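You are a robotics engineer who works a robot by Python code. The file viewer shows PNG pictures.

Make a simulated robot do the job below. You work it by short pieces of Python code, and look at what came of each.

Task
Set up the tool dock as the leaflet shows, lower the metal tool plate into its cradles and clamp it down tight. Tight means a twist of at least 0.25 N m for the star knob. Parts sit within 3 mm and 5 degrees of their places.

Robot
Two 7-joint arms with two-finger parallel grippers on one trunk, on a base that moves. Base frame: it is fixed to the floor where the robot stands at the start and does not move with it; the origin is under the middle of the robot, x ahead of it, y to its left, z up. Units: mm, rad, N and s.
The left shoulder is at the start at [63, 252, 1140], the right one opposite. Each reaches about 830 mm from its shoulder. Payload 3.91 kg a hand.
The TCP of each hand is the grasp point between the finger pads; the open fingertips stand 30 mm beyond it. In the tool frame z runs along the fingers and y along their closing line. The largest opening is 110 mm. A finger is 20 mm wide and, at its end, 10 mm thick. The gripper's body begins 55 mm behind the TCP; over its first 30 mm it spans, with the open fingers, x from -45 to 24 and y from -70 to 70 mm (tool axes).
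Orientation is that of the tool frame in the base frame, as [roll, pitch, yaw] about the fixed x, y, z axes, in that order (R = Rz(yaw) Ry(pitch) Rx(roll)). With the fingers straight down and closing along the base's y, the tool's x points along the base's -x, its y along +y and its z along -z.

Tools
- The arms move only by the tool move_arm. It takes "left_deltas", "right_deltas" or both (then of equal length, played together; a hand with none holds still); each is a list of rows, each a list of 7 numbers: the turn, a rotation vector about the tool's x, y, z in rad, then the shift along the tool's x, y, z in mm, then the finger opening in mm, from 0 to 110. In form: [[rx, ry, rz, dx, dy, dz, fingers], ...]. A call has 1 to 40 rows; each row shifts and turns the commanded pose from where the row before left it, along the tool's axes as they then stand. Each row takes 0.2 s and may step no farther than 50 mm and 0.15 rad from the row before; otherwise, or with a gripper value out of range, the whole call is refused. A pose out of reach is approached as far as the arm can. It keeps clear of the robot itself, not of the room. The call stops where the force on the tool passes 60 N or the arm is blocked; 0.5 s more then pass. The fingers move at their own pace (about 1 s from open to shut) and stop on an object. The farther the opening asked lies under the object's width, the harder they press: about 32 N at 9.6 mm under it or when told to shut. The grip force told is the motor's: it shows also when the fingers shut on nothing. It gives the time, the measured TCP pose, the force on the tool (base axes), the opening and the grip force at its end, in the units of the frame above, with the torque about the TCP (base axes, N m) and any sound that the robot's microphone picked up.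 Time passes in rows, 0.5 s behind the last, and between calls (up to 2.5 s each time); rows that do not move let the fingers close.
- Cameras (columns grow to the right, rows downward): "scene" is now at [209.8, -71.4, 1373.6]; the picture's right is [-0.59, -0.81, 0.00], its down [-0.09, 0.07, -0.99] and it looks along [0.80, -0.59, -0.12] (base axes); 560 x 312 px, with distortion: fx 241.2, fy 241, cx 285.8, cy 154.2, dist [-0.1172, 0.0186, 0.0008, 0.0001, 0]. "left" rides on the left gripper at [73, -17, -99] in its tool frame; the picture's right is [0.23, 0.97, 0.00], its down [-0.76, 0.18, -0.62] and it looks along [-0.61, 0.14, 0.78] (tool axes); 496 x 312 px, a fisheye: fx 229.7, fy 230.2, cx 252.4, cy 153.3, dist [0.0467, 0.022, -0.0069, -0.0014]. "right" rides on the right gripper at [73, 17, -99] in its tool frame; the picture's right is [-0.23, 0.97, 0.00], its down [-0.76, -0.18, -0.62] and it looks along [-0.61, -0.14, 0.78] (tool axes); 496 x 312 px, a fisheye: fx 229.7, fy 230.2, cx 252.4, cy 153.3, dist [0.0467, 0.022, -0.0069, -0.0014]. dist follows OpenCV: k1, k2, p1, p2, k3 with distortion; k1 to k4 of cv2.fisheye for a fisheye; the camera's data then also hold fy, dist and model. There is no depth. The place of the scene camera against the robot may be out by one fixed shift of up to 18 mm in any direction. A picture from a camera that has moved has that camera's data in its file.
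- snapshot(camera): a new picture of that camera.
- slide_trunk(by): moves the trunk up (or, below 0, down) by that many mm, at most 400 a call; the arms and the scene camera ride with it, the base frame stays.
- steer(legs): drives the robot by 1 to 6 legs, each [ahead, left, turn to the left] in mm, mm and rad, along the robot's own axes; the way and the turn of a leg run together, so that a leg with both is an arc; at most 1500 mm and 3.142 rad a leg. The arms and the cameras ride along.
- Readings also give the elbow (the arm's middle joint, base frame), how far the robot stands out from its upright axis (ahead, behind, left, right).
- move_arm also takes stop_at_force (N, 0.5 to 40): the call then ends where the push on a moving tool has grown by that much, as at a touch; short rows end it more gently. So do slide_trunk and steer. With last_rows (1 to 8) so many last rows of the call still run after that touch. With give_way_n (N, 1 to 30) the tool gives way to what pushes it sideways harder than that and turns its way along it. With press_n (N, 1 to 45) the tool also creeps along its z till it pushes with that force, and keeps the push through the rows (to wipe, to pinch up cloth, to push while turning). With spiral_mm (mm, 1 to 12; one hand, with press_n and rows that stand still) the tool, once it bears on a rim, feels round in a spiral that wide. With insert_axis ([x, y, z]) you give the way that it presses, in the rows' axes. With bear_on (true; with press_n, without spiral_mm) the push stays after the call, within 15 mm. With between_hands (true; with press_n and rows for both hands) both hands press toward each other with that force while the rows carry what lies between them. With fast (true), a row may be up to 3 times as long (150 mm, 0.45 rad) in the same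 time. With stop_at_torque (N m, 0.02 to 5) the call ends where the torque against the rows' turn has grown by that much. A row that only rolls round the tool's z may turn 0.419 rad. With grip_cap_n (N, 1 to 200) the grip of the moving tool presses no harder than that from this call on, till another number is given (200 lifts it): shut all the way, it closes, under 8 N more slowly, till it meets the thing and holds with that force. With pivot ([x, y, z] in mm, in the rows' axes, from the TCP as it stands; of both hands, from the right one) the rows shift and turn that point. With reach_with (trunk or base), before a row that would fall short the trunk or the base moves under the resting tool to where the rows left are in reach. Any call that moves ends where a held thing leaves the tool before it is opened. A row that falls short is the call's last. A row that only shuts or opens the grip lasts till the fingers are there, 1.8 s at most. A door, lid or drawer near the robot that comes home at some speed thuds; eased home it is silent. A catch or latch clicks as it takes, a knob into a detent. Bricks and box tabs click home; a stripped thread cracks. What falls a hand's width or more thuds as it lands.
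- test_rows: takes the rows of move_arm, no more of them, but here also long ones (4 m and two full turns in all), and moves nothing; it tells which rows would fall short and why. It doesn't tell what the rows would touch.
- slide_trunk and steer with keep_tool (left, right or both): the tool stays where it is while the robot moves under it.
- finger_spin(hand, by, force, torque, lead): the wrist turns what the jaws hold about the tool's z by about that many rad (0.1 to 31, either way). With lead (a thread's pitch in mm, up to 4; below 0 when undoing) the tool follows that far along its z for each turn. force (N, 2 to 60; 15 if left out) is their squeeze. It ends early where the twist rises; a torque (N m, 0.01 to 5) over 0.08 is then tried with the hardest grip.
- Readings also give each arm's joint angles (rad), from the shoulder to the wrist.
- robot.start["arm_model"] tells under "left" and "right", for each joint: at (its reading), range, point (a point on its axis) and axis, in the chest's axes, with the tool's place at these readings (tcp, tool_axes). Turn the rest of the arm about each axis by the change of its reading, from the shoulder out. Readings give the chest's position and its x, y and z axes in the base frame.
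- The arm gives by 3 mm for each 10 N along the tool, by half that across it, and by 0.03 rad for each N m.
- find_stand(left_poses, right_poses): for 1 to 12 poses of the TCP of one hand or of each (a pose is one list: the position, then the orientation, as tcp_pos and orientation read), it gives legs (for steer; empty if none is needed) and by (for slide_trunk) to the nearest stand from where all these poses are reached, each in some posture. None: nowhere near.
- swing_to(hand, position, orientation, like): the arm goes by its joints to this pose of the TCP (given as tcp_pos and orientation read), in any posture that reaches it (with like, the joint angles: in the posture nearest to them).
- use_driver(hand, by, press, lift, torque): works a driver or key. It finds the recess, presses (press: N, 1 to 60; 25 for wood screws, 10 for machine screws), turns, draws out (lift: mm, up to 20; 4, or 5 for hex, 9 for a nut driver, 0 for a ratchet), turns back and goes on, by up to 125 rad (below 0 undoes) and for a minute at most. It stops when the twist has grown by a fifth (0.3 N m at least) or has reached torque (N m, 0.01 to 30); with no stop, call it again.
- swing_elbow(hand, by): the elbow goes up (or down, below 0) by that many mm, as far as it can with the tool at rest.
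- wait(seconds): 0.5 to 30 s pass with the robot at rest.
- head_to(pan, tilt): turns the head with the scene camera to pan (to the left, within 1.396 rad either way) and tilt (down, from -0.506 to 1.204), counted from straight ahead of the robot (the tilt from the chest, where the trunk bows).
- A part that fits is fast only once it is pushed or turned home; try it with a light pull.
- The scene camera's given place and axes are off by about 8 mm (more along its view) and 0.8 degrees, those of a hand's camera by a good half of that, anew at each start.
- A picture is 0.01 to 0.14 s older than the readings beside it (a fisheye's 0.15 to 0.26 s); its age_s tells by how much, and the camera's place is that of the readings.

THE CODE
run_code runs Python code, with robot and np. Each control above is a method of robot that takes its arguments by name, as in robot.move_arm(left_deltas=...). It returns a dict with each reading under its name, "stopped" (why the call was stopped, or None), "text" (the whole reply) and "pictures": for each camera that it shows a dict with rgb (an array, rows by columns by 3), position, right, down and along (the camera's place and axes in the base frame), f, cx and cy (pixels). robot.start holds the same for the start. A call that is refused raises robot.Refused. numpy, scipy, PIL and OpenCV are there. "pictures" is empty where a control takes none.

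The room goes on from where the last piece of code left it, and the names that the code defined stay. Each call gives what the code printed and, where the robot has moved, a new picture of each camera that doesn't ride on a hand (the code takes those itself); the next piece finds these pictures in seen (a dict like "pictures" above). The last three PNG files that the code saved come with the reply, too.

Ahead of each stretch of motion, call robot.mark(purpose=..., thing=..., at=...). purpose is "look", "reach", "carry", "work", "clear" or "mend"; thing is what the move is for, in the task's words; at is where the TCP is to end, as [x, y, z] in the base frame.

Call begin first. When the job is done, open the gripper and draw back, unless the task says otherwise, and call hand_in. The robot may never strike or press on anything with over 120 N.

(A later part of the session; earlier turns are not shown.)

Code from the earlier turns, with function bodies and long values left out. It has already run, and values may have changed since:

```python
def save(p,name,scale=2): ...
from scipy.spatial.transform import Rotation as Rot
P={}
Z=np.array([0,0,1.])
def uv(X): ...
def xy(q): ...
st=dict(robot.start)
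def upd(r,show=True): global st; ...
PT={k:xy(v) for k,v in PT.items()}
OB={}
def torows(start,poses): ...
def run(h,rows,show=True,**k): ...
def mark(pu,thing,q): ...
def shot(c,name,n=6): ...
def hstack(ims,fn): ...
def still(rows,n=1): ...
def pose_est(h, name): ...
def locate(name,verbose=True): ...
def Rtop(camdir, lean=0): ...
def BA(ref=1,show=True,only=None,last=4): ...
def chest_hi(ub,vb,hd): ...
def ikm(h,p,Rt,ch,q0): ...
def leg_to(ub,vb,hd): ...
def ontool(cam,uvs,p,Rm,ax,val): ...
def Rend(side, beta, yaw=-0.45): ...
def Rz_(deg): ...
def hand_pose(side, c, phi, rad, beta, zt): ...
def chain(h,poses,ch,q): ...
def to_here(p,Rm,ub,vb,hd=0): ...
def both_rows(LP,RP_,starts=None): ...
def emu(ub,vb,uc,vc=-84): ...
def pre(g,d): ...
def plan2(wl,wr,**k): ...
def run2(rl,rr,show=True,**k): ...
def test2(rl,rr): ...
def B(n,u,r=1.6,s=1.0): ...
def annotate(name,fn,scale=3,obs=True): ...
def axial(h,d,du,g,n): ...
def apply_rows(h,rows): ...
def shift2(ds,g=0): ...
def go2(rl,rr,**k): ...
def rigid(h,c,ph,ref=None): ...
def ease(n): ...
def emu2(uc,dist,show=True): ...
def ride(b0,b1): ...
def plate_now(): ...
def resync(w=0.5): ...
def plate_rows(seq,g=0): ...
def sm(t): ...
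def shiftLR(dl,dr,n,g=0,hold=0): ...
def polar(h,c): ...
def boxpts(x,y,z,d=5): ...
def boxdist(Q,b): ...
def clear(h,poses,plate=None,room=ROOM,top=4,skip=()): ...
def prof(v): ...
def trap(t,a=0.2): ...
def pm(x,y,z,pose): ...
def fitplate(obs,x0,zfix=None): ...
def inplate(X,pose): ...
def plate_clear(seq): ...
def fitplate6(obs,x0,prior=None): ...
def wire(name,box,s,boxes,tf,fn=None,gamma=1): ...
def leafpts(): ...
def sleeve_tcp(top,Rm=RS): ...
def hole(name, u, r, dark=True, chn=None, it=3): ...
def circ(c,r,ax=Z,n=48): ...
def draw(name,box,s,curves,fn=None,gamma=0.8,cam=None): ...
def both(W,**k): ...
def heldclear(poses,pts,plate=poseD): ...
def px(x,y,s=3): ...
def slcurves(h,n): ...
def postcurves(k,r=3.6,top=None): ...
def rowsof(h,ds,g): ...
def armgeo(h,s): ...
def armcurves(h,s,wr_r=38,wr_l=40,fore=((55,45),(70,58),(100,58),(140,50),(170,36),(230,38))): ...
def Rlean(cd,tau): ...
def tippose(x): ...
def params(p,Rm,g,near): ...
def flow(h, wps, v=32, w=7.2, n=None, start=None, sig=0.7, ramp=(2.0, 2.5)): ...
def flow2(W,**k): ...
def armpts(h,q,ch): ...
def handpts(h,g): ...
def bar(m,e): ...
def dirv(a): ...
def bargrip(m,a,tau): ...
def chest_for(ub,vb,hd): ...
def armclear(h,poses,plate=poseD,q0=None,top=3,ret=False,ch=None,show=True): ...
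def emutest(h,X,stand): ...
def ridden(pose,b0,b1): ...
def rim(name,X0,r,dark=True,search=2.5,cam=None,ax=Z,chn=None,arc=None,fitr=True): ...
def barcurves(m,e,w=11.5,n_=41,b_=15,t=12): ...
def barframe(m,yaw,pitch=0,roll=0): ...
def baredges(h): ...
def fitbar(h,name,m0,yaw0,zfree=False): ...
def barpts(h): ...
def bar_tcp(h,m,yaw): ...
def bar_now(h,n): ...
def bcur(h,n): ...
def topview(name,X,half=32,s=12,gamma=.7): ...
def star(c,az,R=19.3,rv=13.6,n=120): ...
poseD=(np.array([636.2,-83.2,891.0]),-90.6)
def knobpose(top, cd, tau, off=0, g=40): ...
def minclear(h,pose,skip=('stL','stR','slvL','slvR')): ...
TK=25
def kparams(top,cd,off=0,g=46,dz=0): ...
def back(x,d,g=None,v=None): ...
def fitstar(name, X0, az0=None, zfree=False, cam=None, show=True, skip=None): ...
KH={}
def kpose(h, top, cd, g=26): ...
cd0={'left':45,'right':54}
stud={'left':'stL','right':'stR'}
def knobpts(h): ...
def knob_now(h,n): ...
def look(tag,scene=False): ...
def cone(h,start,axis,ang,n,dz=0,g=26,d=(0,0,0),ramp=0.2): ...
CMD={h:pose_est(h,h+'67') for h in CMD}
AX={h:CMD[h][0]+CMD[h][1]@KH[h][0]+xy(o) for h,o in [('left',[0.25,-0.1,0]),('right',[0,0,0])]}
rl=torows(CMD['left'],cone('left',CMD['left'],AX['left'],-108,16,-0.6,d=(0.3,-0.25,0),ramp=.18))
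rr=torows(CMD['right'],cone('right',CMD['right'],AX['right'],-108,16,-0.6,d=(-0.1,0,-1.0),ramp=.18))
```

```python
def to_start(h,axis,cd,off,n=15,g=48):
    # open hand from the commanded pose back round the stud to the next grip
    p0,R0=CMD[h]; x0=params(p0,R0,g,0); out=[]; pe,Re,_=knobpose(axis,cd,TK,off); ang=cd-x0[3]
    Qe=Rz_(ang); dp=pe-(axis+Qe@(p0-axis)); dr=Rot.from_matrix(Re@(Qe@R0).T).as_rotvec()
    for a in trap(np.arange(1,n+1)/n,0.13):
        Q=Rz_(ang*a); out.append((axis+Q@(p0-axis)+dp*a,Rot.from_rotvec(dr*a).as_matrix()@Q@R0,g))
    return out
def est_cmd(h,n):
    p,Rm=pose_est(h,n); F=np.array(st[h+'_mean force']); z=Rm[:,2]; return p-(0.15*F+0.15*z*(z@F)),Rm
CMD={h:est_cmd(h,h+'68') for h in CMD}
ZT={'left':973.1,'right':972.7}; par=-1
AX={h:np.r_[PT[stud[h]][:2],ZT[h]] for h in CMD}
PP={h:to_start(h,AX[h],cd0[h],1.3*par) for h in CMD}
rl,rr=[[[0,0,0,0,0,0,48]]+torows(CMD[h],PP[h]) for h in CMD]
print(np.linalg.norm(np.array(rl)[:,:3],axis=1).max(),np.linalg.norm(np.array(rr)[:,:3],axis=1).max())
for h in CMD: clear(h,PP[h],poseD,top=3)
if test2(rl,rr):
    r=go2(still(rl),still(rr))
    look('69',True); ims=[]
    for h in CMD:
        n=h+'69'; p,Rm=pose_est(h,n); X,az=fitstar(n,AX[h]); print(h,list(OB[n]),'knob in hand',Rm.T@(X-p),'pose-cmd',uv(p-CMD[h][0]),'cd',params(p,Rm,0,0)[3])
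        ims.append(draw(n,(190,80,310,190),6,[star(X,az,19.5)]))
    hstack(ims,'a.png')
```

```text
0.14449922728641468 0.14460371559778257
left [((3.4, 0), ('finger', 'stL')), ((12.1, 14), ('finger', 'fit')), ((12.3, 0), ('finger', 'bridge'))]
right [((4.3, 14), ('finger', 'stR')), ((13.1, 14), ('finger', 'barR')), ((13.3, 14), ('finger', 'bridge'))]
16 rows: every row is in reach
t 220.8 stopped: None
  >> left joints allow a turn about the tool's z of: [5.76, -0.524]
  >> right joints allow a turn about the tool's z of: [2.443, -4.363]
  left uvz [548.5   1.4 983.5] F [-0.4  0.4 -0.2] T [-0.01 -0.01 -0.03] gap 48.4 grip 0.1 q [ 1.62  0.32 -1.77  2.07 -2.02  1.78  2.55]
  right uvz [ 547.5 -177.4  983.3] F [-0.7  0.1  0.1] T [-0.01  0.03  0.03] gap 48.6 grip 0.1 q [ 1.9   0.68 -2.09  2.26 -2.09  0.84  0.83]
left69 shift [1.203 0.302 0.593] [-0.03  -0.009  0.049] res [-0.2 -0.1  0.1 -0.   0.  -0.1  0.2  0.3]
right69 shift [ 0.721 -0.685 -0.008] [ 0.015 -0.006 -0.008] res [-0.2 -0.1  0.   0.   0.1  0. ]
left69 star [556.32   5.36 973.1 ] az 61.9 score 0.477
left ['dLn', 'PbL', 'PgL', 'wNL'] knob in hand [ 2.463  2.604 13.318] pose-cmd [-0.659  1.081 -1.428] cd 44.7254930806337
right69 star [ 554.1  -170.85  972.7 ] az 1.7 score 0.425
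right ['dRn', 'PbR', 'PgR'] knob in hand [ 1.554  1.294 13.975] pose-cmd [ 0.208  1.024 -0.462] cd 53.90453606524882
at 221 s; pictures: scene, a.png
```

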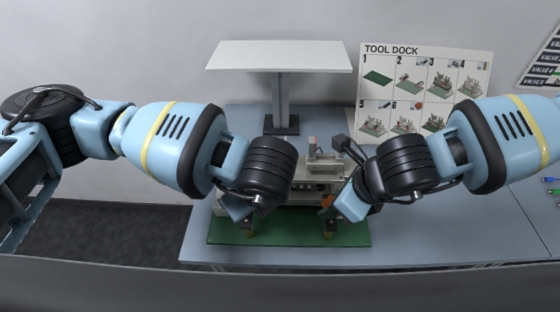

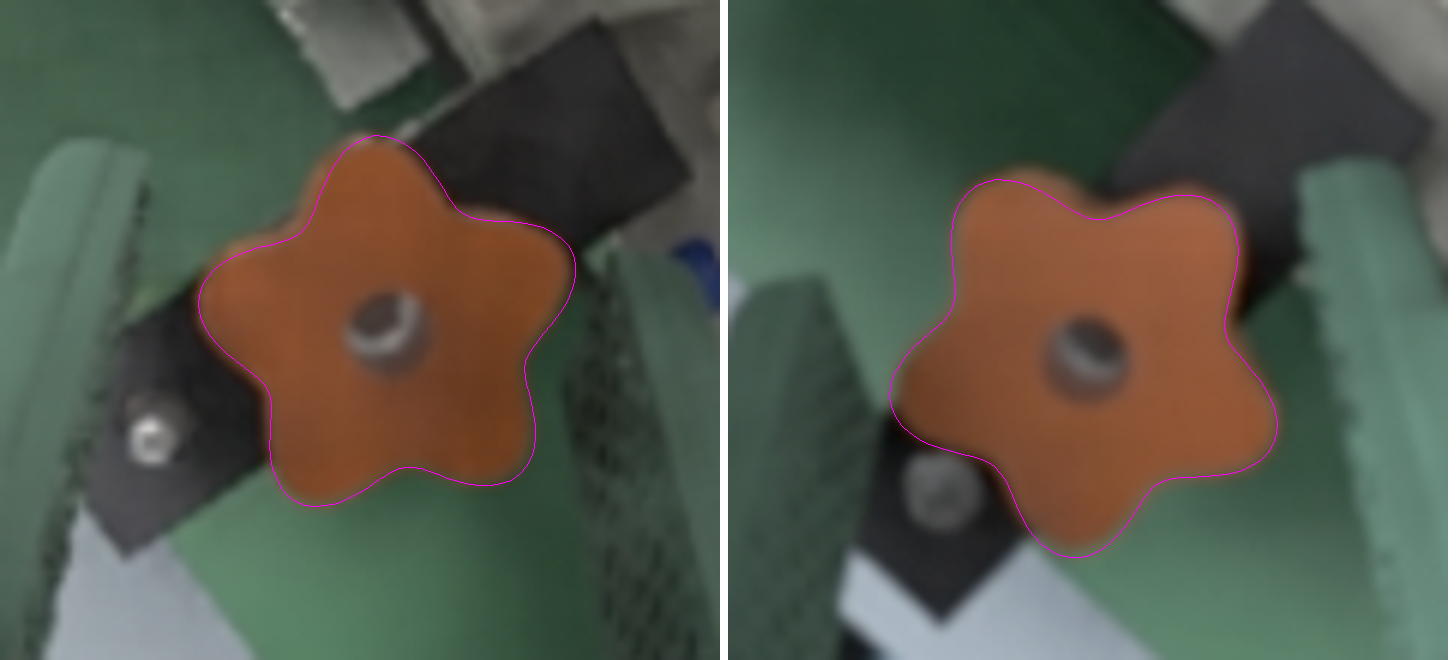

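```python
CMD={h:pose_est(h,h+'69') for h in CMD}
DR={'left':np.array([-0.5,0.8,-0.8]),'right':np.array([0.2,0.7,-0.3])}
LEAD=1.25; NST={'left':1,'right':1}
def stroke_poses(h,start,pre=0.7,g=28,ang=-108,n=16):
    p,Rm=start; out=[]; ax=AX[h]
    for i,a in enumerate(trap(np.arange(1,n+1)/n,0.18)):
        Q=Rz_(ang*a); out.append((ax+Q@(p-ax)+xy(DR[h])*a*abs(ang)/108-Z*(pre*min(1,(i+1)/2)+LEAD*abs(ang)/360*a),Q@Rm,g))
    return out
rows={}
for h in CMD:
    s0=knobpose(AX[h],cd0[h],TK,1.3*par,44); rows[h]=torows(CMD[h],[s0])+[[0,0,0,0,0,0,28]]+torows(s0[:2],stroke_poses(h,s0[:2]))
r=go2(still(rows['left'],2),still(rows['right'],2),stop_at_torque=0.15); print(uv(st['left_mean force']),uv(st['right_mean force']))
def report(tag):
    look(tag)
    for h in CMD:
        n=h+tag; p,Rm=pose_est(h,n); X,az=fitstar(n,AX[h],show=False); print(h,'tip',params(p,Rm,0,0)[:5].round(1),'knob in hand',(Rm.T@(X-p)).round(1),'az',round(az%72,1),'pose-cmd',uv(p-CMD[h][0]).round(1))
report('70')
```

```text
t 225.5 stopped: None
  >> left joints allow a turn about the tool's z of: [4.014, -2.618]
  >> right joints allow a turn about the tool's z of: [0.349, -5.76]
  left uvz [552.6  14.6 985.7] F [-1.9 -1.6 -0.7] T [0.01 0.05 0.01] gap 34.0 grip 18.8 q [ 1.9   0.7  -2.09  2.21 -1.97  0.78  0.56]
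  right uvz [ 549.  -161.6  984.1] F [-2.1  2.4  0.2] T [0.13 0.09 0.01] gap 34.3 grip 19.1 q [ 1.62  0.29 -1.76  2.01 -1.96  1.81  2.68]
[-2.247 -1.064  0.08 ] [-2.696  2.276  0.79 ]
left70 shift [-0.268 -0.424  1.26 ] [0.037 0.021 0.015] res [ 0.1  0.4 -0.1 -0.1  0.  -0.2]
right70 shift [ 0.533 -0.58  -0.295] [ 0.011 -0.004 -0.008] res [ 0.   0.   0.1  0.1 -0.1 -0.1 -0.1 -0. ]
left tip [559.1   1.9 962.  -62.8  25.1] knob in hand [ 1.5  1.6 15.4] az 26.4 pose-cmd [ 0.6 -2.4  2.7]
right tip [ 557.1 -172.5  959.6  -54.2   25. ] knob in hand [ 3.8  1.2 14.3] az 37.1 pose-cmd [-0.4 -0.4  0.2]
at 226 s; pictures: scene
```

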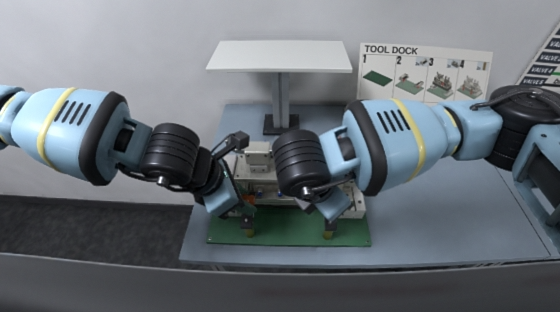

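```python
r=go2(still(rowsof('left',[[0,0,1.6]],28),3),still(rowsof('right',[[0,0,1.8]],28),3)); print(uv(st['left_mean force']),uv(st['right_mean force']))
for t_ in ['69']:
    for h in CMD: fitstar(h+t_,AX[h],zfree=True)
```

```text
t 226.4 stopped: None
  >> left joints allow a turn about the tool's z of: [4.014, -2.618]
  >> right joints allow a turn about the tool's z of: [0.349, -5.76]
  left uvz [552.6  14.6 985.7] F [-0.3 -0.6 -0.4] T [-0.02  0.02  0.01] gap 34.0 grip 18.1 q [ 1.9   0.7  -2.09  2.22 -1.97  0.78  0.57]
  right uvz [ 549.  -161.7  984.1] F [-2.6  2.6  0.3] T [ 0.16  0.04 -0.01] gap 34.3 grip 18.7 q [ 1.62  0.29 -1.76  2.01 -1.96  1.81  2.68]
[-0.451 -1.513  0.14 ] [-3.187  3.194  0.33 ]
left69 star [556.12   6.28 976.59] az 62.5 score 0.513
right69 star [ 554.51 -170.75  974.33] az 1.0 score 0.429
at 226 s; pictures: scene
```

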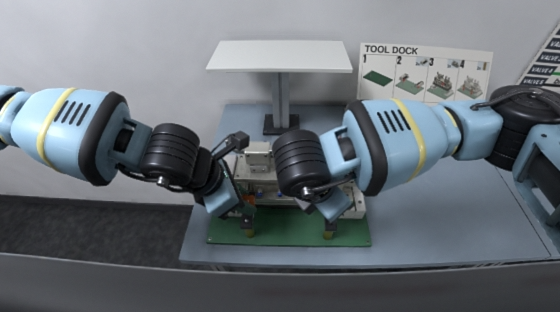

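```python
r=go2(still(rowsof('left',[[0,0,1.25]]*2,28),3),still(rowsof('right',[[-0.3,0.3,1.25]]*2,28),3)); print(uv(st['left_mean force']),uv(st['right_mean force']))
report('71')
```

```text
t 227.5 stopped: None
  >> left joints allow a turn about the tool's z of: [4.014, -2.618]
  >> right joints allow a turn about the tool's z of: [0.349, -5.76]
  left uvz [552.6  14.5 985.8] F [-3.1 -0.4 -6.7] T [ 0.02  0.02 -0.05] gap 34.0 grip 18.5 q [ 1.9   0.69 -2.08  2.22 -1.97  0.78  0.57]
  right uvz [ 549.  -161.7  984.2] F [-0.2  5.7 -8.3] T [0.18 0.02 0.02] gap 34.3 grip 19.3 q [ 1.62  0.29 -1.76  2.01 -1.96  1.81  2.68]
[-2.411 -0.846 -6.26 ] [-0.842  4.08  -7.4  ]
left71 shift [-0.574 -1.005  1.088] [0.02  0.038 0.019] res [ 0.1  0.3  0.1 -0.  -0.1 -0.2]
right71 shift [ 0.271 -0.683 -0.157] [ 0.023  0.002 -0.033] res [ 0.   0.1  0.3 -0.  -0.1 -0.1 -0.1  0.1]
left tip [559.3   2.  961.4 -62.8  25. ] knob in hand [ 1.8  1.5 15. ] az 26.3 pose-cmd [ 0.9 -2.4 -1.9]
right tip [ 556.9 -172.6  959.8  -54.2   24.9] knob in hand [ 3.6  0.9 14.5] az 37.0 pose-cmd [ 0.  -1.2 -3.8]
at 228 s; pictures: scene
```

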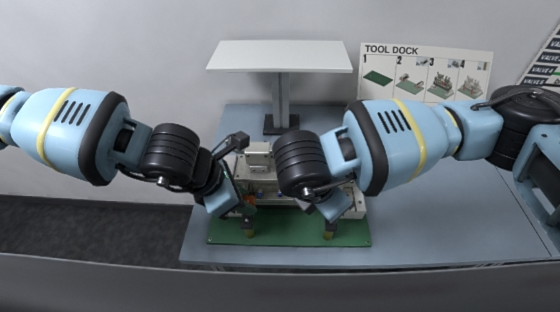

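```python
DR={'left':np.array([-0.7,0.7,-1.0]),'right':np.array([0.0,1.0,-0.3])}
for h in CMD: NST[h]=2; ZT[h]-=LEAD*0.3
PAR={'left':-1,'right':-1}
def cycle(hs=('left','right'),first=None,tq=0.15,g=28,quiet=True):
    rows={}
    for h in hs:
        PAR[h]*=-1; AX[h]=np.r_[PT[stud[h]][:2],ZT[h]]; pre_=[]; save_=CMD[h]
        if first is not None:
            pre_=rowsof(h,[first[h]],g); apply_rows(h,pre_)
        ps=to_start(h,AX[h],cd0[h],1.3*PAR[h]); s0=ps[-1][:2]
        rows[h]=pre_+[[0,0,0,0,0,0,48]]+torows(CMD[h],ps)+[[0,0,0,0,0,0,g]]+torows(s0,stroke_poses(h,s0,pre=0.3,g=g)); CMD[h]=save_
    if len(hs)==2: r=go2(rows['left'],rows['right'],stop_at_torque=tq,show=not quiet)
    else:
        h=hs[0]; r=run(h,rows[h],stop_at_torque=tq,show=not quiet)
        if not r['stopped']: apply_rows(h,rows[h])
    for h in hs: NST[h]+=1; ZT[h]-=LEAD*0.3
    print('t',r['time_s'],r['stopped'],[(h,NST[h],uv(r[h+'_ft_force']).round(1).tolist(),round(r[h+'_torque'][2],2),r[h+'_finger_gap']) for h in hs],[l for l in r['text'].split('\n') if 'sound' in l or 'heard' in l])
    return r
r=cycle(first={'left':[0,0,-3.5],'right':[0,0,-3.5]})
if not r['stopped']: r=cycle()
report('72')
for t_ in ['70','72']:
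    for h in CMD: fitstar(h+t_,AX[h],zfree=True)
print(uv(st['left_mean force']),uv(st['right_mean force']))
```

```text
t 235.9 None [('left', 3, [2.8, -1.9, 0.1], 0.06, 34.2), ('right', 3, [-0.1, 1.5, 2.8], 0.1, 34.7)] []
t 243.9 None [('left', 4, [1.0, -1.7, 3.1], 0.07, 34.1), ('right', 4, [-2.6, 2.0, 1.5], 0.05, 34.7)] []
left72 shift [-1.533  0.673  3.034] [0.021 0.134 0.103] res [ 1.   0.6 -0.   0.  -0.6 -0.3]
right72 shift [ 2.058  0.731 -1.504] [-0.2   -0.061  0.279] res [-0.6 -0.   0.1  0.5  0.2  0.5  0.3 -1.5]
left tip [558.    2.7 962.4 -62.8  25.2] knob in hand [ 0.8  1.8 16.4] az 26.2 pose-cmd [-0.3 -1.4  3.7]
right tip [ 558.2 -170.9  958.8  -53.9   25.1] knob in hand [ 4.8  1.6 14.7] az 37.0 pose-cmd [ 0.7  0.8 -0.2]
left70 star [556.19   4.27 973.52] az 26.5 score 0.498
right70 star [ 555.41 -170.54  969.59] az 37.2 score 0.406
left72 star [555.06   5.13 973.77] az 26.2 score 0.497
right72 star [ 556.47 -170.39  969.07] az 36.2 score 0.428
[-2.411 -0.846 -6.26 ] [-0.842  4.08  -7.4  ]
at 244 s; pictures: scene
```

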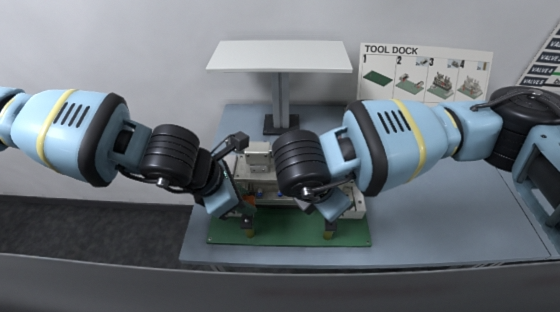

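```python
_sp=stroke_poses
def stroke_poses(h,start,**k):
    ps=_sp(h,start,**k); return ps+[ps[-1]]
for i in range(4):
    r=cycle()
    if r['stopped']: break
report('73')
for t_ in ['70','73']:
    for h in CMD: fitstar(h+t_,AX[h],zfree=True)
shot('scene','scene73')
hstack([draw('left70',(215,90,290,170),6,[]),draw('left73',(215,90,290,170),6,[]),draw('right70',(210,95,285,175),6,[]),draw('right73',(210,95,285,175),6,[])],'a.png')
```

```text
t 252.0 None [('left', 5, [-0.1, -0.5, 2.4], -0.01, 34.7), ('right', 5, [1.4, 2.9, 0.1], 0.0, 34.2)] []
t 259.9 None [('left', 6, [3.7, -2.1, 1.0], 0.06, 34.7), ('right', 6, [-4.2, 1.4, 2.1], 0.0, 34.5)] []
t 268.1 None [('left', 7, [4.6, -0.1, 3.6], 0.08, 34.1), ('right', 7, [-0.2, 2.5, 3.5], 0.05, 34.5)] []
t 276.2 None [('left', 8, [1.4, 2.9, 2.5], 0.07, 34.8), ('right', 8, [-5.6, 3.4, 4.4], 0.01, 34.5)] []
left73 shift [0.456 0.584 2.565] [0.012 0.069 0.067] res [ 0.7  0.5 -0.1 -0.1 -0.4 -0.2]
right73 shift [ 1.411  0.677 -0.653] [-0.096 -0.049  0.118] res [-0.3 -0.2  0.3  0.1  0.   0.3 -0.1 -0.6]
left tip [558.1   3.  959.6 -63.   25.1] knob in hand [ 1.9  1.8 15.4] az 26.2 pose-cmd [-0.3 -1.2  2.4]
right tip [ 557.6 -172.   958.6  -53.9   24.6] knob in hand [ 3.5  1.3 15.5] az 36.4 pose-cmd [ 0.3 -0.4  1.2]
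left70 star [556.19   4.27 973.53] az 26.5 score 0.498
right70 star [ 554.97 -170.41  968.56] az 35.5 score 0.408
left73 star [555.35   4.81 972.69] az 26.5 score 0.504
right73 star [ 555.22 -169.81  964.9 ] az 34.2 score 0.396
at 276 s; pictures: scene, a.png
```

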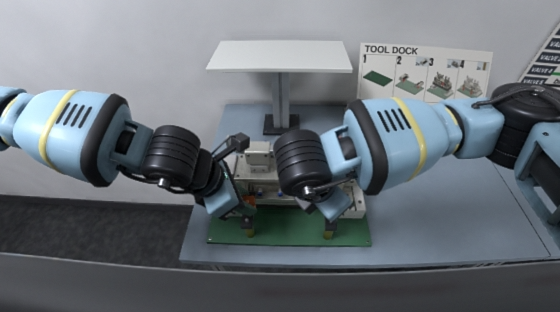

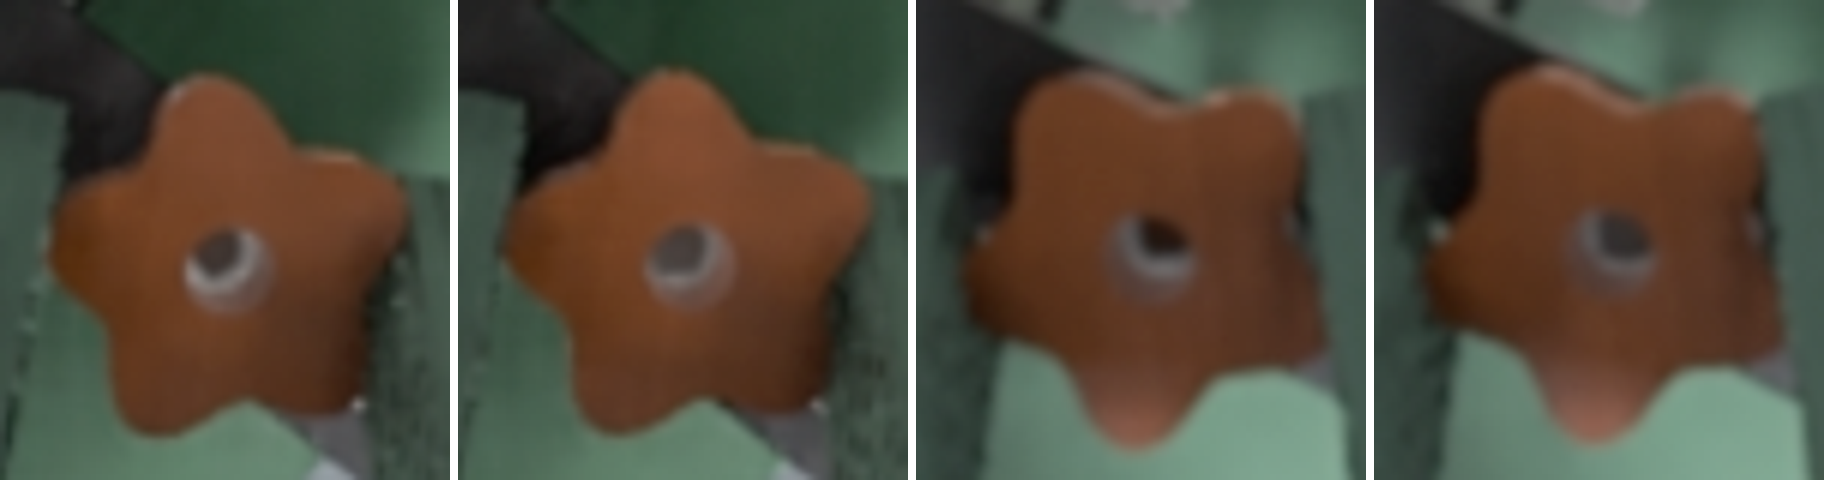

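```python
DR={'left':np.array([-0.4,0.7,-0.7]),'right':np.array([-0.4,1.3,0.0])}
for i in range(7):
    r=cycle()
    if r['stopped']: break
upd(r)
report('74')
for h in CMD: fitstar(h+'74',AX[h],zfree=True)
shot('scene','scene74'); save(P['left74'],'a.png',2); save(P['right74'],'b.png',2)
```

```text
t 284.8 None [('left', 9, [-0.0, 1.6, 4.7], 0.04, 34.1), ('right', 9, [-0.9, -0.1, 1.0], 0.01, 34.5)] []
t 293.2 None [('left', 10, [-1.3, 2.8, 2.5], -0.03, 34.6), ('right', 10, [-0.7, -1.1, 1.7], 0.03, 34.3)] []
t 301.0 None [('left', 11, [-1.2, 2.9, 1.4], 0.01, 34.6), ('right', 11, [-2.0, -0.9, 3.0], -0.02, 34.7)] []
t 308.8 None [('left', 12, [-2.3, 2.1, 2.7], -0.01, 34.3), ('right', 12, [-1.8, -0.7, -0.5], 0.02, 34.3)] []
t 316.5 None [('left', 13, [3.5, 4.0, -1.0], 0.07, 34.6), ('right', 13, [-3.4, -1.9, 4.4], 0.03, 34.6)] []
t 323.7 stopped in row 26 (left hand): the torque grew by the amount asked; the commanded pose is now the measured one [('left', 14, [1.2, -0.1, 0.7], -0.1, 34.2), ('right', 14, [-1.0, 0.8, 0.2], -0.1, 34.6)] []
t 323.7 stopped: stopped in row 26 (left hand): the torque grew by the amount asked; the commanded pose is now the measured one
  >> left joints allow a turn about the tool's z of: [5.236, -2.094]
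  >> right joints allow a turn about the tool's z of: [1.745, -5.411]
  >> stopped in row 26 (left hand): the torque grew by the amount asked; the commanded pose is now the measured one
  left uvz [547.4   8.5 979.2] F [ 1.2 -0.1  0.7] T [ 0.04  0.13 -0.1 ] gap 34.2 grip 21.2 q [ 1.71  0.54 -1.91  2.28 -2.28  1.36  1.68]
  right uvz [ 545.5 -169.3  979.7] F [-1.   0.8  0.2] T [-0.03 -0.   -0.1 ] gap 34.6 grip 20.0 q [ 1.7   0.48 -1.9   2.26 -2.24  1.46  1.94]
left74 shift [ 1.462 -1.183  0.696] [ 0.244 -0.12  -0.305] res [-0.2 -0.5  0.4 -0.   0.6  0.5 -1.8 -0.2]
right74 shift [-0.776 -1.689  1.877] [ 0.196  0.074 -0.364] res [ 0.5  0.8  1.  -0.2 -0.1 -0.7 -2.   0.6]
left tip [561.7   5.  954.2 -12.1  25.3] knob in hand [ 2.9  1.8 12.4] az 4.0 pose-cmd [-0.6 -6.1 -1.4]
right tip [ 557.7 -170.1  958.5   -3.2   24.9] knob in hand [-0.2  0.6 16.1] az 14.2 pose-cmd [-1.8 -6.1  2.6]
left74 star [557.76   3.85 968.56] az 4.0 score 0.431
right74 star [ 552.86 -170.58  968.18] az 14.2 score 0.453
at 324 s; pictures: scene, a.png, b.png
```

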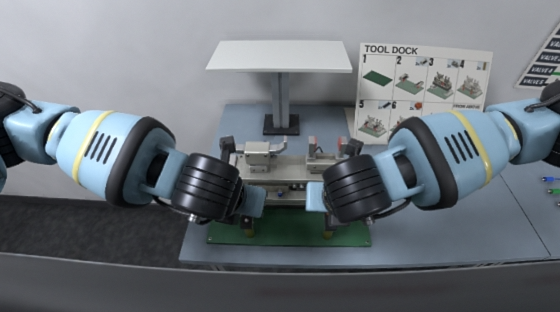

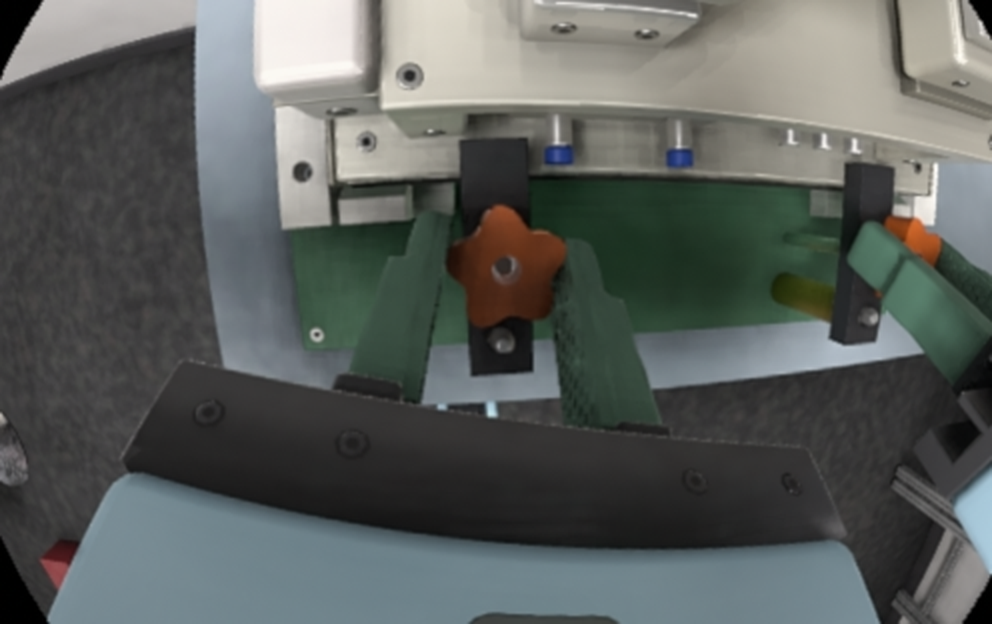

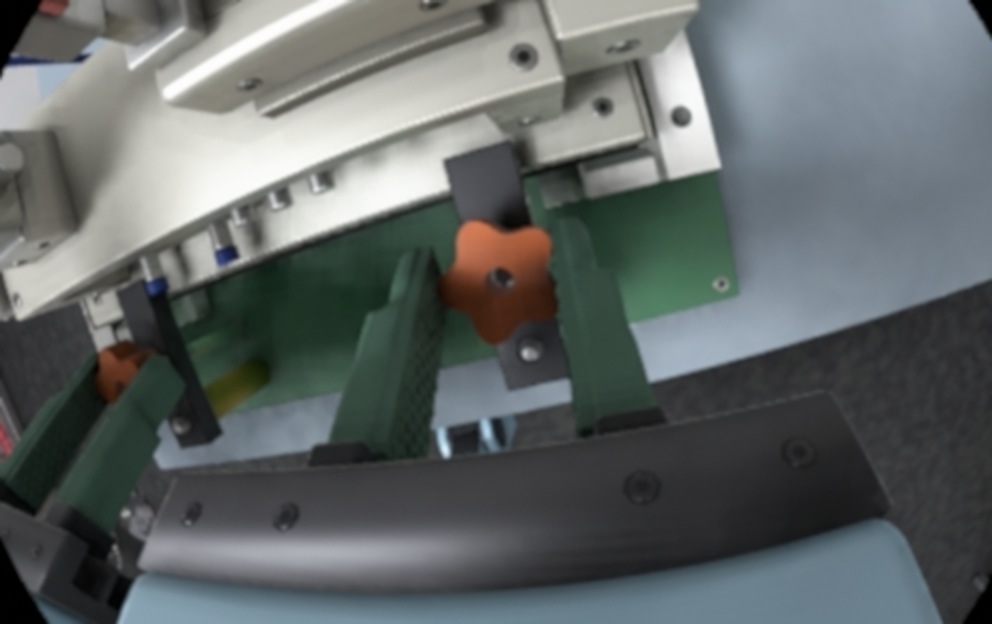

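```python
def axis_torque(h,r=None):
    s=r or st; p=np.array(s[h+'_tcp_pos']); return (np.array(s[h+'_torque'])+np.cross((p-PT[stud[h]])/1000,np.array(s[h+'_ft_force'])))[2]
r=run('left',[[0,0,0,0,0,0,0]]); print(axis_torque('left'))
report('75'); CMD={h:pose_est(h,h+'75') for h in CMD}
for h in CMD: fitstar(h+'75',AX[h],zfree=True)
def slow_turn(h,ang,n,g=0,hold=0):
    ax=np.r_[PT[stud[h]][:2],968.]; p,Rm=CMD[h]
    ps=[(ax+Rz_(ang*a)@(p-ax)-Z*LEAD*abs(ang)/360*a,Rz_(ang*a)@Rm,g) for a in np.arange(1,n+1)/n]
    return still(torows(CMD[h],ps),hold)
rows=slow_turn('left',-6,6,hold=2)
r=run('left',rows,stop_at_torque=0.45)
if not r['stopped']: apply_rows('left',rows)
print('axis torque',axis_torque('left')); print(r['text'])
```

```text
t 324.3 stopped: None
  >> left joints allow a turn about the tool's z of: [5.236, -2.094]
  left uvz [547.3   8.5 979.2] F [0.3 0.6 0.1] T [-0.02 -0.   -0.1 ] gap 34.0 grip 31.5 q [ 1.7   0.54 -1.91  2.28 -2.28  1.36  1.68]
  right uvz [ 545.5 -169.3  979.7] F [-0.2 -0.7 -0.2] T [-0.01  0.01 -0.09] gap 34.6 grip 19.5 q [ 1.7   0.48 -1.9   2.26 -2.24  1.46  1.94]
-0.10598212363828989
left75 shift [0.306 0.368 1.935] [0.028 0.015 0.029] res [-0.2  0.3  0.  -0.1  0.1 -0.1  0.1  0. ]
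right75 shift [ 0.513 -0.829 -0.42 ] [ 0.002 -0.025 -0.021] res [ 0.2 -0.   0.  -0.   0.   0.  -0.2 -0. ]
left tip [560.4   5.8 955.6 -11.5  25.2] knob in hand [ 2.2  1.8 13.6] az 4.3 pose-cmd [-2.  -5.3 -0.1]
right tip [ 559.2 -169.7  956.    -2.7   25.1] knob in hand [ 1.4  1.1 14.2] az 15.4 pose-cmd [-0.4 -5.7  0.1]
left75 star [556.49   4.78 969.55] az 4.4 score 0.443
right75 star [ 554.63 -170.42  966.59] az 15.4 score 0.447
t 326.8 stopped: None
  >> left joints allow a turn about the tool's z of: [5.236, -2.269]
  left uvz [548.    9.9 979.3] F [-1.1  2.2 -0.1] T [-0.03  0.01  0.2 ] gap 34.0 grip 31.6 q [ 1.71  0.57 -1.92  2.29 -2.28  1.31  1.59]
  right uvz [ 545.4 -169.3  979.7] F [-0.3 -0.8 -0.3] T [-0.05 -0.01 -0.07] gap 34.6 grip 19.7 q [ 1.7   0.48 -1.9   2.26 -2.24  1.46  1.94]
axis torque 0.18660551990545432
time_s: 326.8
left_tcp_pos: [543.4, -71.2, 979.3]
left_orientation: [-3.133, -0.439, -0.443]
left_ft_force: [-0.8, 2.3, -0.1]
left_mean force: [0.4, 2.63, 0.52]
left_torque: [-0.03, 0.01, 0.2]
left_finger_gap: 34.0
left_gripper_force: 31.6
left_joint angles: [1.712, 0.567, -1.916, 2.29, -2.281, 1.306, 1.587]
left_elbow: [540.4, 247.8, 1238.5]
right_tcp_pos: [514.4, -248.1, 979.7]
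right_orientation: [-3.132, -0.435, -0.197]
right_ft_force: [-0.4, -0.7, -0.3]
right_mean force: [-0.7, -0.33, 0.19]
right_torque: [-0.05, 0.0, -0.07]
right_finger_gap: 34.6
right_gripper_force: 19.7
right_joint angles: [1.705, 0.48, -1.901, 2.258, -2.238, 1.457, 1.936]
right_elbow: [435.0, -528.8, 1233.2]
left joints allow a turn about the tool's z of: [5.236, -2.269]
trunk travel left (down, up): [-505.0, 9.0]
robot x, y, heading: [174.0, -111.6, -0.148]
stands out: [402.0, 280.0, 478.0, 449.0]
chest position: [166.4, -106.5, 1255.4]
chest axes: [[0.9759, -0.1462, -0.1618], [0.1481, 0.989, -0.0002], [0.16, -0.0238, 0.9868]]
head pan, tilt: [-0.002, 0.852]
at 327 s; pictures: scene
```

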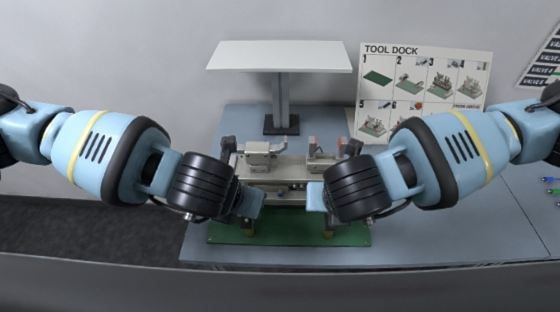

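```python
rows=slow_turn('left',-10,8,hold=2)
r=run('left',rows,stop_at_torque=0.28)
if not r['stopped']: apply_rows('left',rows)
print('axis torque',axis_torque('left'))
look('76'); p,Rm=pose_est('left','left76'); print(params(p,Rm,0,0)); fitstar('left76',AX['left'],0)
```

```text
t 328.9 stopped: None
  >> left joints allow a turn about the tool's z of: [4.887, -2.618]
  left uvz [548.2  10.  979.3] F [ 0.3 -0.4 -0.7] T [-0.01  0.02  0.19] gap 34.0 grip 31.0 q [ 1.75  0.61 -1.95  2.3  -2.27  1.19  1.4 ]
  right uvz [ 545.4 -169.3  979.7] F [-1.2  1.  -0.2] T [-0.01  0.04 -0.07] gap 34.6 grip 19.7 q [ 1.71  0.48 -1.9   2.26 -2.24  1.46  1.94]
axis torque 0.19185641478425852
left76 shift [ 0.108 -0.518  0.583] [-0.028  0.029  0.057] res [-0.   0.5  0.1 -0.  -0.1 -0.2  0.2 -0.2]
right76 shift [ 0.507 -0.68  -0.237] [-0.019 -0.03  -0.008] res [ 0.2 -0.   0.1 -0.1 -0.1  0.1 -0.2 -0.1]
[560.308   4.68  955.888 -26.945  25.309   0.   ]
left76 star [556.12   4.61 968.6 ] az -11.2 score 0.445
at 329 s; pictures: scene
```

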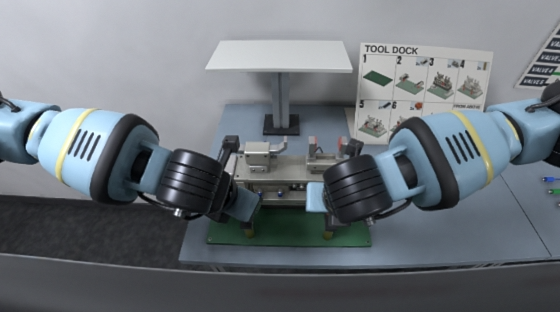

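```python
rows=slow_turn('left',-36,15,hold=1)
r=run('left',rows,stop_at_torque=0.22)
if not r['stopped']: apply_rows('left',rows)
print('axis torque',axis_torque('left'))
look('77'); p,Rm=pose_est('left','left77'); print(params(p,Rm,0,0)); fitstar('left77',AX['left'])
```

```text
t 335.1 stopped: stopped in row 15 (left hand): the torque grew by the amount asked; the commanded pose is now the measured one
  >> left joints allow a turn about the tool's z of: [4.014, -2.618]
  >> stopped in row 15 (left hand): the torque grew by the amount asked; the commanded pose is now the measured one
  left uvz [552.1  13.4 978.9] F [0.8 1.4 0.4] T [ 0.02  0.03 -0.16] gap 34.0 grip 30.9 q [ 1.85  0.7  -2.06  2.22 -2.04  0.82  0.62]
  right uvz [ 545.5 -169.3  979.7] F [-1.1  0.2 -0.7] T [-0.03 -0.   -0.02] gap 34.6 grip 19.3 q [ 1.7   0.48 -1.9   2.26 -2.24  1.46  1.94]
axis torque -0.17243665344983267
left77 shift [ 0.791 -0.554  1.437] [ 0.063 -0.012 -0.012] res [-0.2  0.3 -0.   0.   0.1 -0.2]
right77 shift [ 0.543 -0.621 -0.15 ] [-0.018 -0.026 -0.006] res [ 0.2 -0.   0.1 -0.  -0.1  0.1 -0.2 -0.1]
[560.118   1.792 955.241 -61.208  25.331   0.   ]
left77 star [557.19   4.03 968.6 ] az 28.0 score 0.447
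at 335 s; pictures: scene
```

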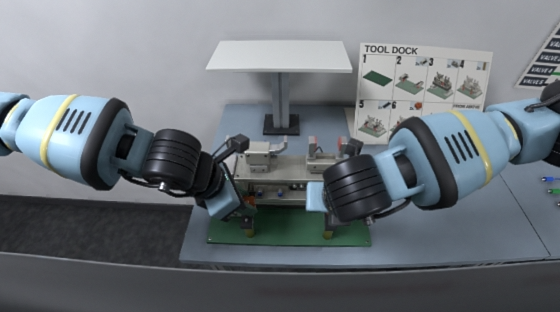

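```python
CMD['left']=pose_est('left','left77')
rows=slow_turn('left',-6.5,5,hold=2)
r=run('left',rows); apply_rows('left',rows)
print('axis torque',axis_torque('left'))
look('78'); p,Rm=pose_est('left','left78'); print(params(p,Rm,0,0)); fitstar('left78',AX['left'],26)
```

```text
t 336.6 stopped: None
  >> left joints allow a turn about the tool's z of: [3.84, -2.793]
  left uvz [553.3  13.8 980.3] F [ 2.7 -0.4  1.8] T [-0.01  0.07  0.29] gap 34.0 grip 31.6 q [ 1.86  0.7  -2.08  2.2  -1.96  0.77  0.46]
  right uvz [ 545.5 -169.3  979.7] F [0.  0.5 0. ] T [-0.03  0.02  0.03] gap 34.6 grip 19.2 q [ 1.7   0.48 -1.9   2.26 -2.24  1.46  1.94]
axis torque 0.2691750890338606
left78 shift [0.487 0.392 2.38 ] [0.029 0.048 0.044] res [ 0.4  0.3  0.  -0.  -0.3 -0.2]
right78 shift [ 0.543 -0.622 -0.162] [-0.017 -0.026 -0.004] res [ 0.1 -0.1  0.1  0.  -0.1  0.  -0.2 -0.1]
[558.554   1.959 957.084 -66.989  25.347   0.   ]
left78 star [555.37   4.71 968.6 ] az 22.7 score 0.466
at 337 s; pictures: scene
```

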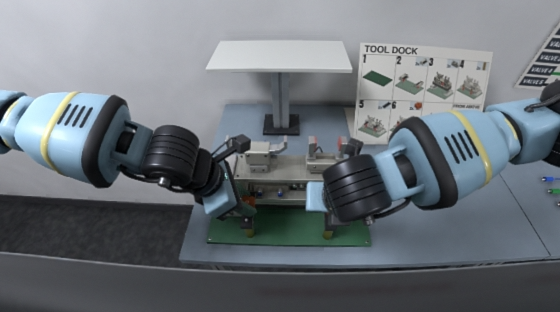

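```python
ZT={'left':968.0,'right':968.3}
CMD['right']=pose_est('right','right78')
def regrip_turn(h,cd,off,ang,n,nr=15,hold=2,g=0):
    AX[h]=np.r_[PT[stud[h]][:2],ZT[h]]
    ps=to_start(h,AX[h],cd,off,n=nr); s0=ps[-1][:2]
    return [[0,0,0,0,0,0,48]]+torows(CMD[h],ps)+[[0,0,0,0,0,0,g]]+still(torows(s0,_sp(h,s0,pre=0,g=g,ang=ang,n=n)),hold)
rl=regrip_turn('left',40.7,1.3,-70,18); rr=regrip_turn('right',33.3,1.3,-70,18)
if test2(rl,rr):
    r=go2(rl,rr,stop_at_torque=0.6)
    print('axis torque',axis_torque('left'),axis_torque('right')); report('79')
```

```text
37 rows: every row is in reach
t 346.4 stopped: None
  >> left joints allow a turn about the tool's z of: [4.887, -2.618]
  >> right joints allow a turn about the tool's z of: [0.698, -5.585]
  left uvz [545.9  10.7 980.6] F [1.6 4.  0.5] T [0.12 0.09 0.18] gap 35.5 grip 31.6 q [ 1.73  0.63 -1.93  2.3  -2.26  1.18  1.35]
  right uvz [ 545.2 -165.8  979.7] F [-0.3  1.2  2.8] T [ 0.06 -0.05  0.19] gap 34.3 grip 32.1 q [ 1.62  0.35 -1.8   2.12 -2.08  1.74  2.44]
axis torque 0.12992277726135437 0.18050412359156237
left79 shift [ 0.304 -0.002  0.708] [-0.009  0.014  0.048] res [-0.1  0.5  0.  -0.  -0.  -0.2  0.2 -0.2]
right79 shift [ 0.43  -1.077  0.512] [-0.027 -0.009  0.   ] res [ 0.1 -0.2  0.   0.1 -0.   0.  -0.1 -0. ]
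left tip [558.2   4.9 956.  -28.7  25. ] knob in hand [ 3.9  0.9 15.6] az 46.7 pose-cmd [0.  1.3 0.7]
right tip [ 555.6 -173.5  956.1  -36.3   25.1] knob in hand [ 3.5 -1.8 15.2] az 17.9 pose-cmd [-0.4 -0.5  0.1]
at 346 s; pictures: scene
```

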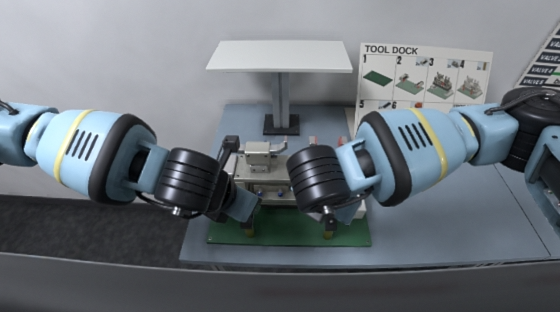

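```python
CMD={h:est_cmd(h,h+'79') for h in CMD}
AX={h:np.r_[PT[stud[h]][:2],968.0] for h in CMD}
def shifted(ps,d):
    n=len(ps); return [(p+d*min(1,(i+1)/n),Rm,g) for i,(p,Rm,g) in enumerate(ps)]
pl=shifted(to_start('left',AX['left'],28.7,-1.3,n=11),xy(dirv(28.7))*0.8); pr=shifted(to_start('right',AX['right'],35.9,1.3,n=11),xy(dirv(35.9))*3.0)
rl=still([[0,0,0,0,0,0,48]]+torows(CMD['left'],pl),2); rr=still([[0,0,0,0,0,0,48]]+torows(CMD['right'],pr),2)
if test2(rl,rr):
    r=go2(rl,rr); report('80'); print('free torque',axis_torque('left'),axis_torque('right'))
    hstack([draw(h+'80',(190,80,310,190),6,[star(*fitstar(h+'80',AX[h]),19.5)]) for h in CMD],'a.png')
```

```text
14 rows: every row is in reach
t 350.6 stopped: None
  >> left joints allow a turn about the tool's z of: [5.585, -0.873]
  >> right joints allow a turn about the tool's z of: [2.967, -4.712]
  left uvz [544.8   3.1 979. ] F [-0.1 -1.4  0. ] T [ 0.07  0.02 -0.03] gap 48.4 grip 0.0 q [ 1.59  0.38 -1.78  2.15 -2.14  1.72  2.29]
  right uvz [ 550.1 -174.   980.1] F [ 0.6  0.1 -0.5] T [-0.03 -0.    0.03] gap 48.4 grip 0.1 q [ 1.79  0.64 -2.    2.28 -2.23  1.06  1.23]
left80 shift [ 0.924 -0.985  0.025] [-0.015 -0.01   0.011] res [-0.3  0.3  0.1 -0.2  0.1 -0.   0.1 -0.2]
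right80 shift [ 0.832 -0.094 -0.09 ] [-0.01  -0.024  0.023] res [ 0.2 -0.2 -0.1  0.1 -0.   0. ]
left tip [557.    7.7 955.4  28.3  25. ] knob in hand [ 3.6  2.1 14.7] az 47.1 pose-cmd [-2.1 -0.9 -0.6]
right tip [ 560.7 -166.9  956.8   35.7   25.1] knob in hand [-2.1 -0.5 13.6] az 16.5 pose-cmd [0.5 1.7 0.8]
free torque -0.013690848012069334 0.03137369801695974
left80 star [556.33   4.93 968.  ] az 47.1 score 0.433
right80 star [ 554.3  -170.86  968.  ] az 16.5 score 0.41
at 351 s; pictures: scene, a.png
```

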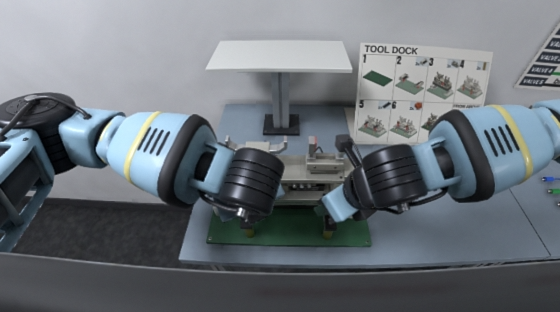

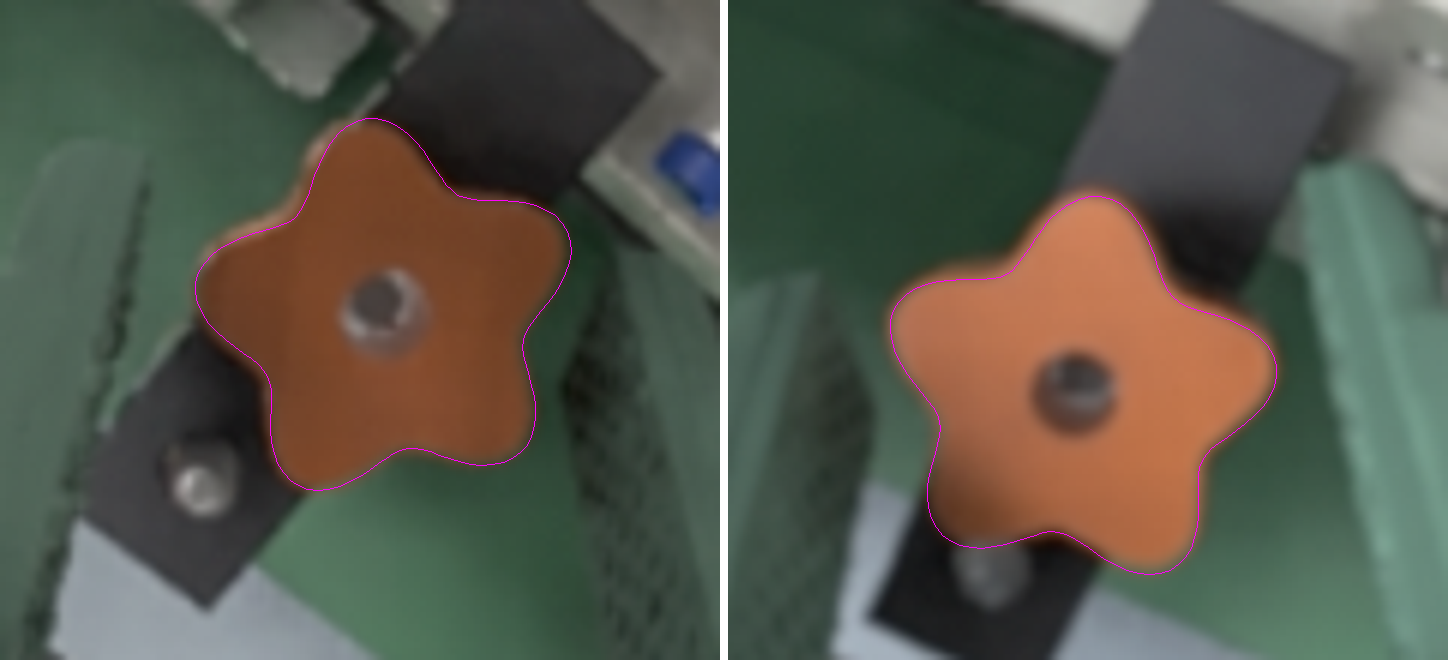

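```python
CMD={h:pose_est(h,h+'80') for h in CMD}
r0=[[0,0,0,0,0.7,0,42],[0,0,0,0,0,0,0]]; apply_rows('left',r0)
rows=slow_turn('left',-12,8,hold=2)
r=run('left',r0+rows); apply_rows('left',rows)
print('axis torque',axis_torque('left'))
look('81'); p,Rm=pose_est('left','left81'); print(params(p,Rm,0,0)); fitstar('left81',AX['left'],40)
```

```text
t 353.8 stopped: None
  >> left joints allow a turn about the tool's z of: [5.585, -1.222]
  left uvz [546.9   3.7 979.5] F [-0.3 -2.9 -0.6] T [-0.04  0.02  0.47] gap 34.1 grip 32.0 q [ 1.61  0.42 -1.8   2.2  -2.2   1.64  2.13]
  right uvz [ 550.  -174.4  980. ] F [ 0.4 -0.5 -0.1] T [ 0.   -0.01  0.01] gap 48.4 grip 0.0 q [ 1.79  0.64 -2.    2.28 -2.23  1.06  1.23]
axis torque 0.4968654740001638
left81 shift [-0.458  1.389  0.818] [-0.043  0.057  0.101] res [-0.2  0.4  0.  -0.1 -0.  -0.3  0.3  0.2]
right81 shift [0.735 0.17  0.073] [-0.006 -0.016  0.017] res [ 0.2 -0.2 -0.2  0.1 -0.  -0. ]
[558.422   7.708 955.285  17.267  24.996   0.   ]
left81 star [556.2    5.02 968.  ] az 36.2 score 0.425
at 354 s; pictures: scene
```

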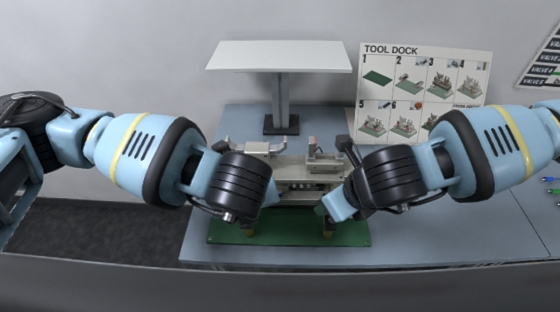

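```python
report('82'); shot('scene','scene82')
from PIL import Image
def up(n,s=2): 
    a=P[n]['rgb']; return np.array(Image.fromarray(a.astype(np.uint8)).resize((a.shape[1]*s,a.shape[0]*s),Image.LANCZOS))
Image.fromarray(np.hstack([up('left82'),up('right82')])).save('h82.png')
Image.fromarray(up('scene82',3)).save('s82.png')
```

```text
left82 shift [-0.458  1.389  0.816] [-0.044  0.058  0.102] res [-0.2  0.4  0.  -0.1 -0.  -0.3  0.3  0.2]
right82 shift [0.738 0.166 0.063] [-0.009 -0.016  0.017] res [ 0.2 -0.2 -0.1  0.1 -0.  -0. ]
left tip [558.4   7.7 955.3  17.3  25. ] knob in hand [ 2.7  1.9 14.2] az 36.4 pose-cmd [ 0.8  0.7 -0. ]
right tip [ 560.7 -167.1  956.8   35.7   25.1] knob in hand [-2.2 -0.5 13.7] az 16.2 pose-cmd [-0.1 -0.2  0.1]
at 354 s; pictures: h82.png, s82.png
```

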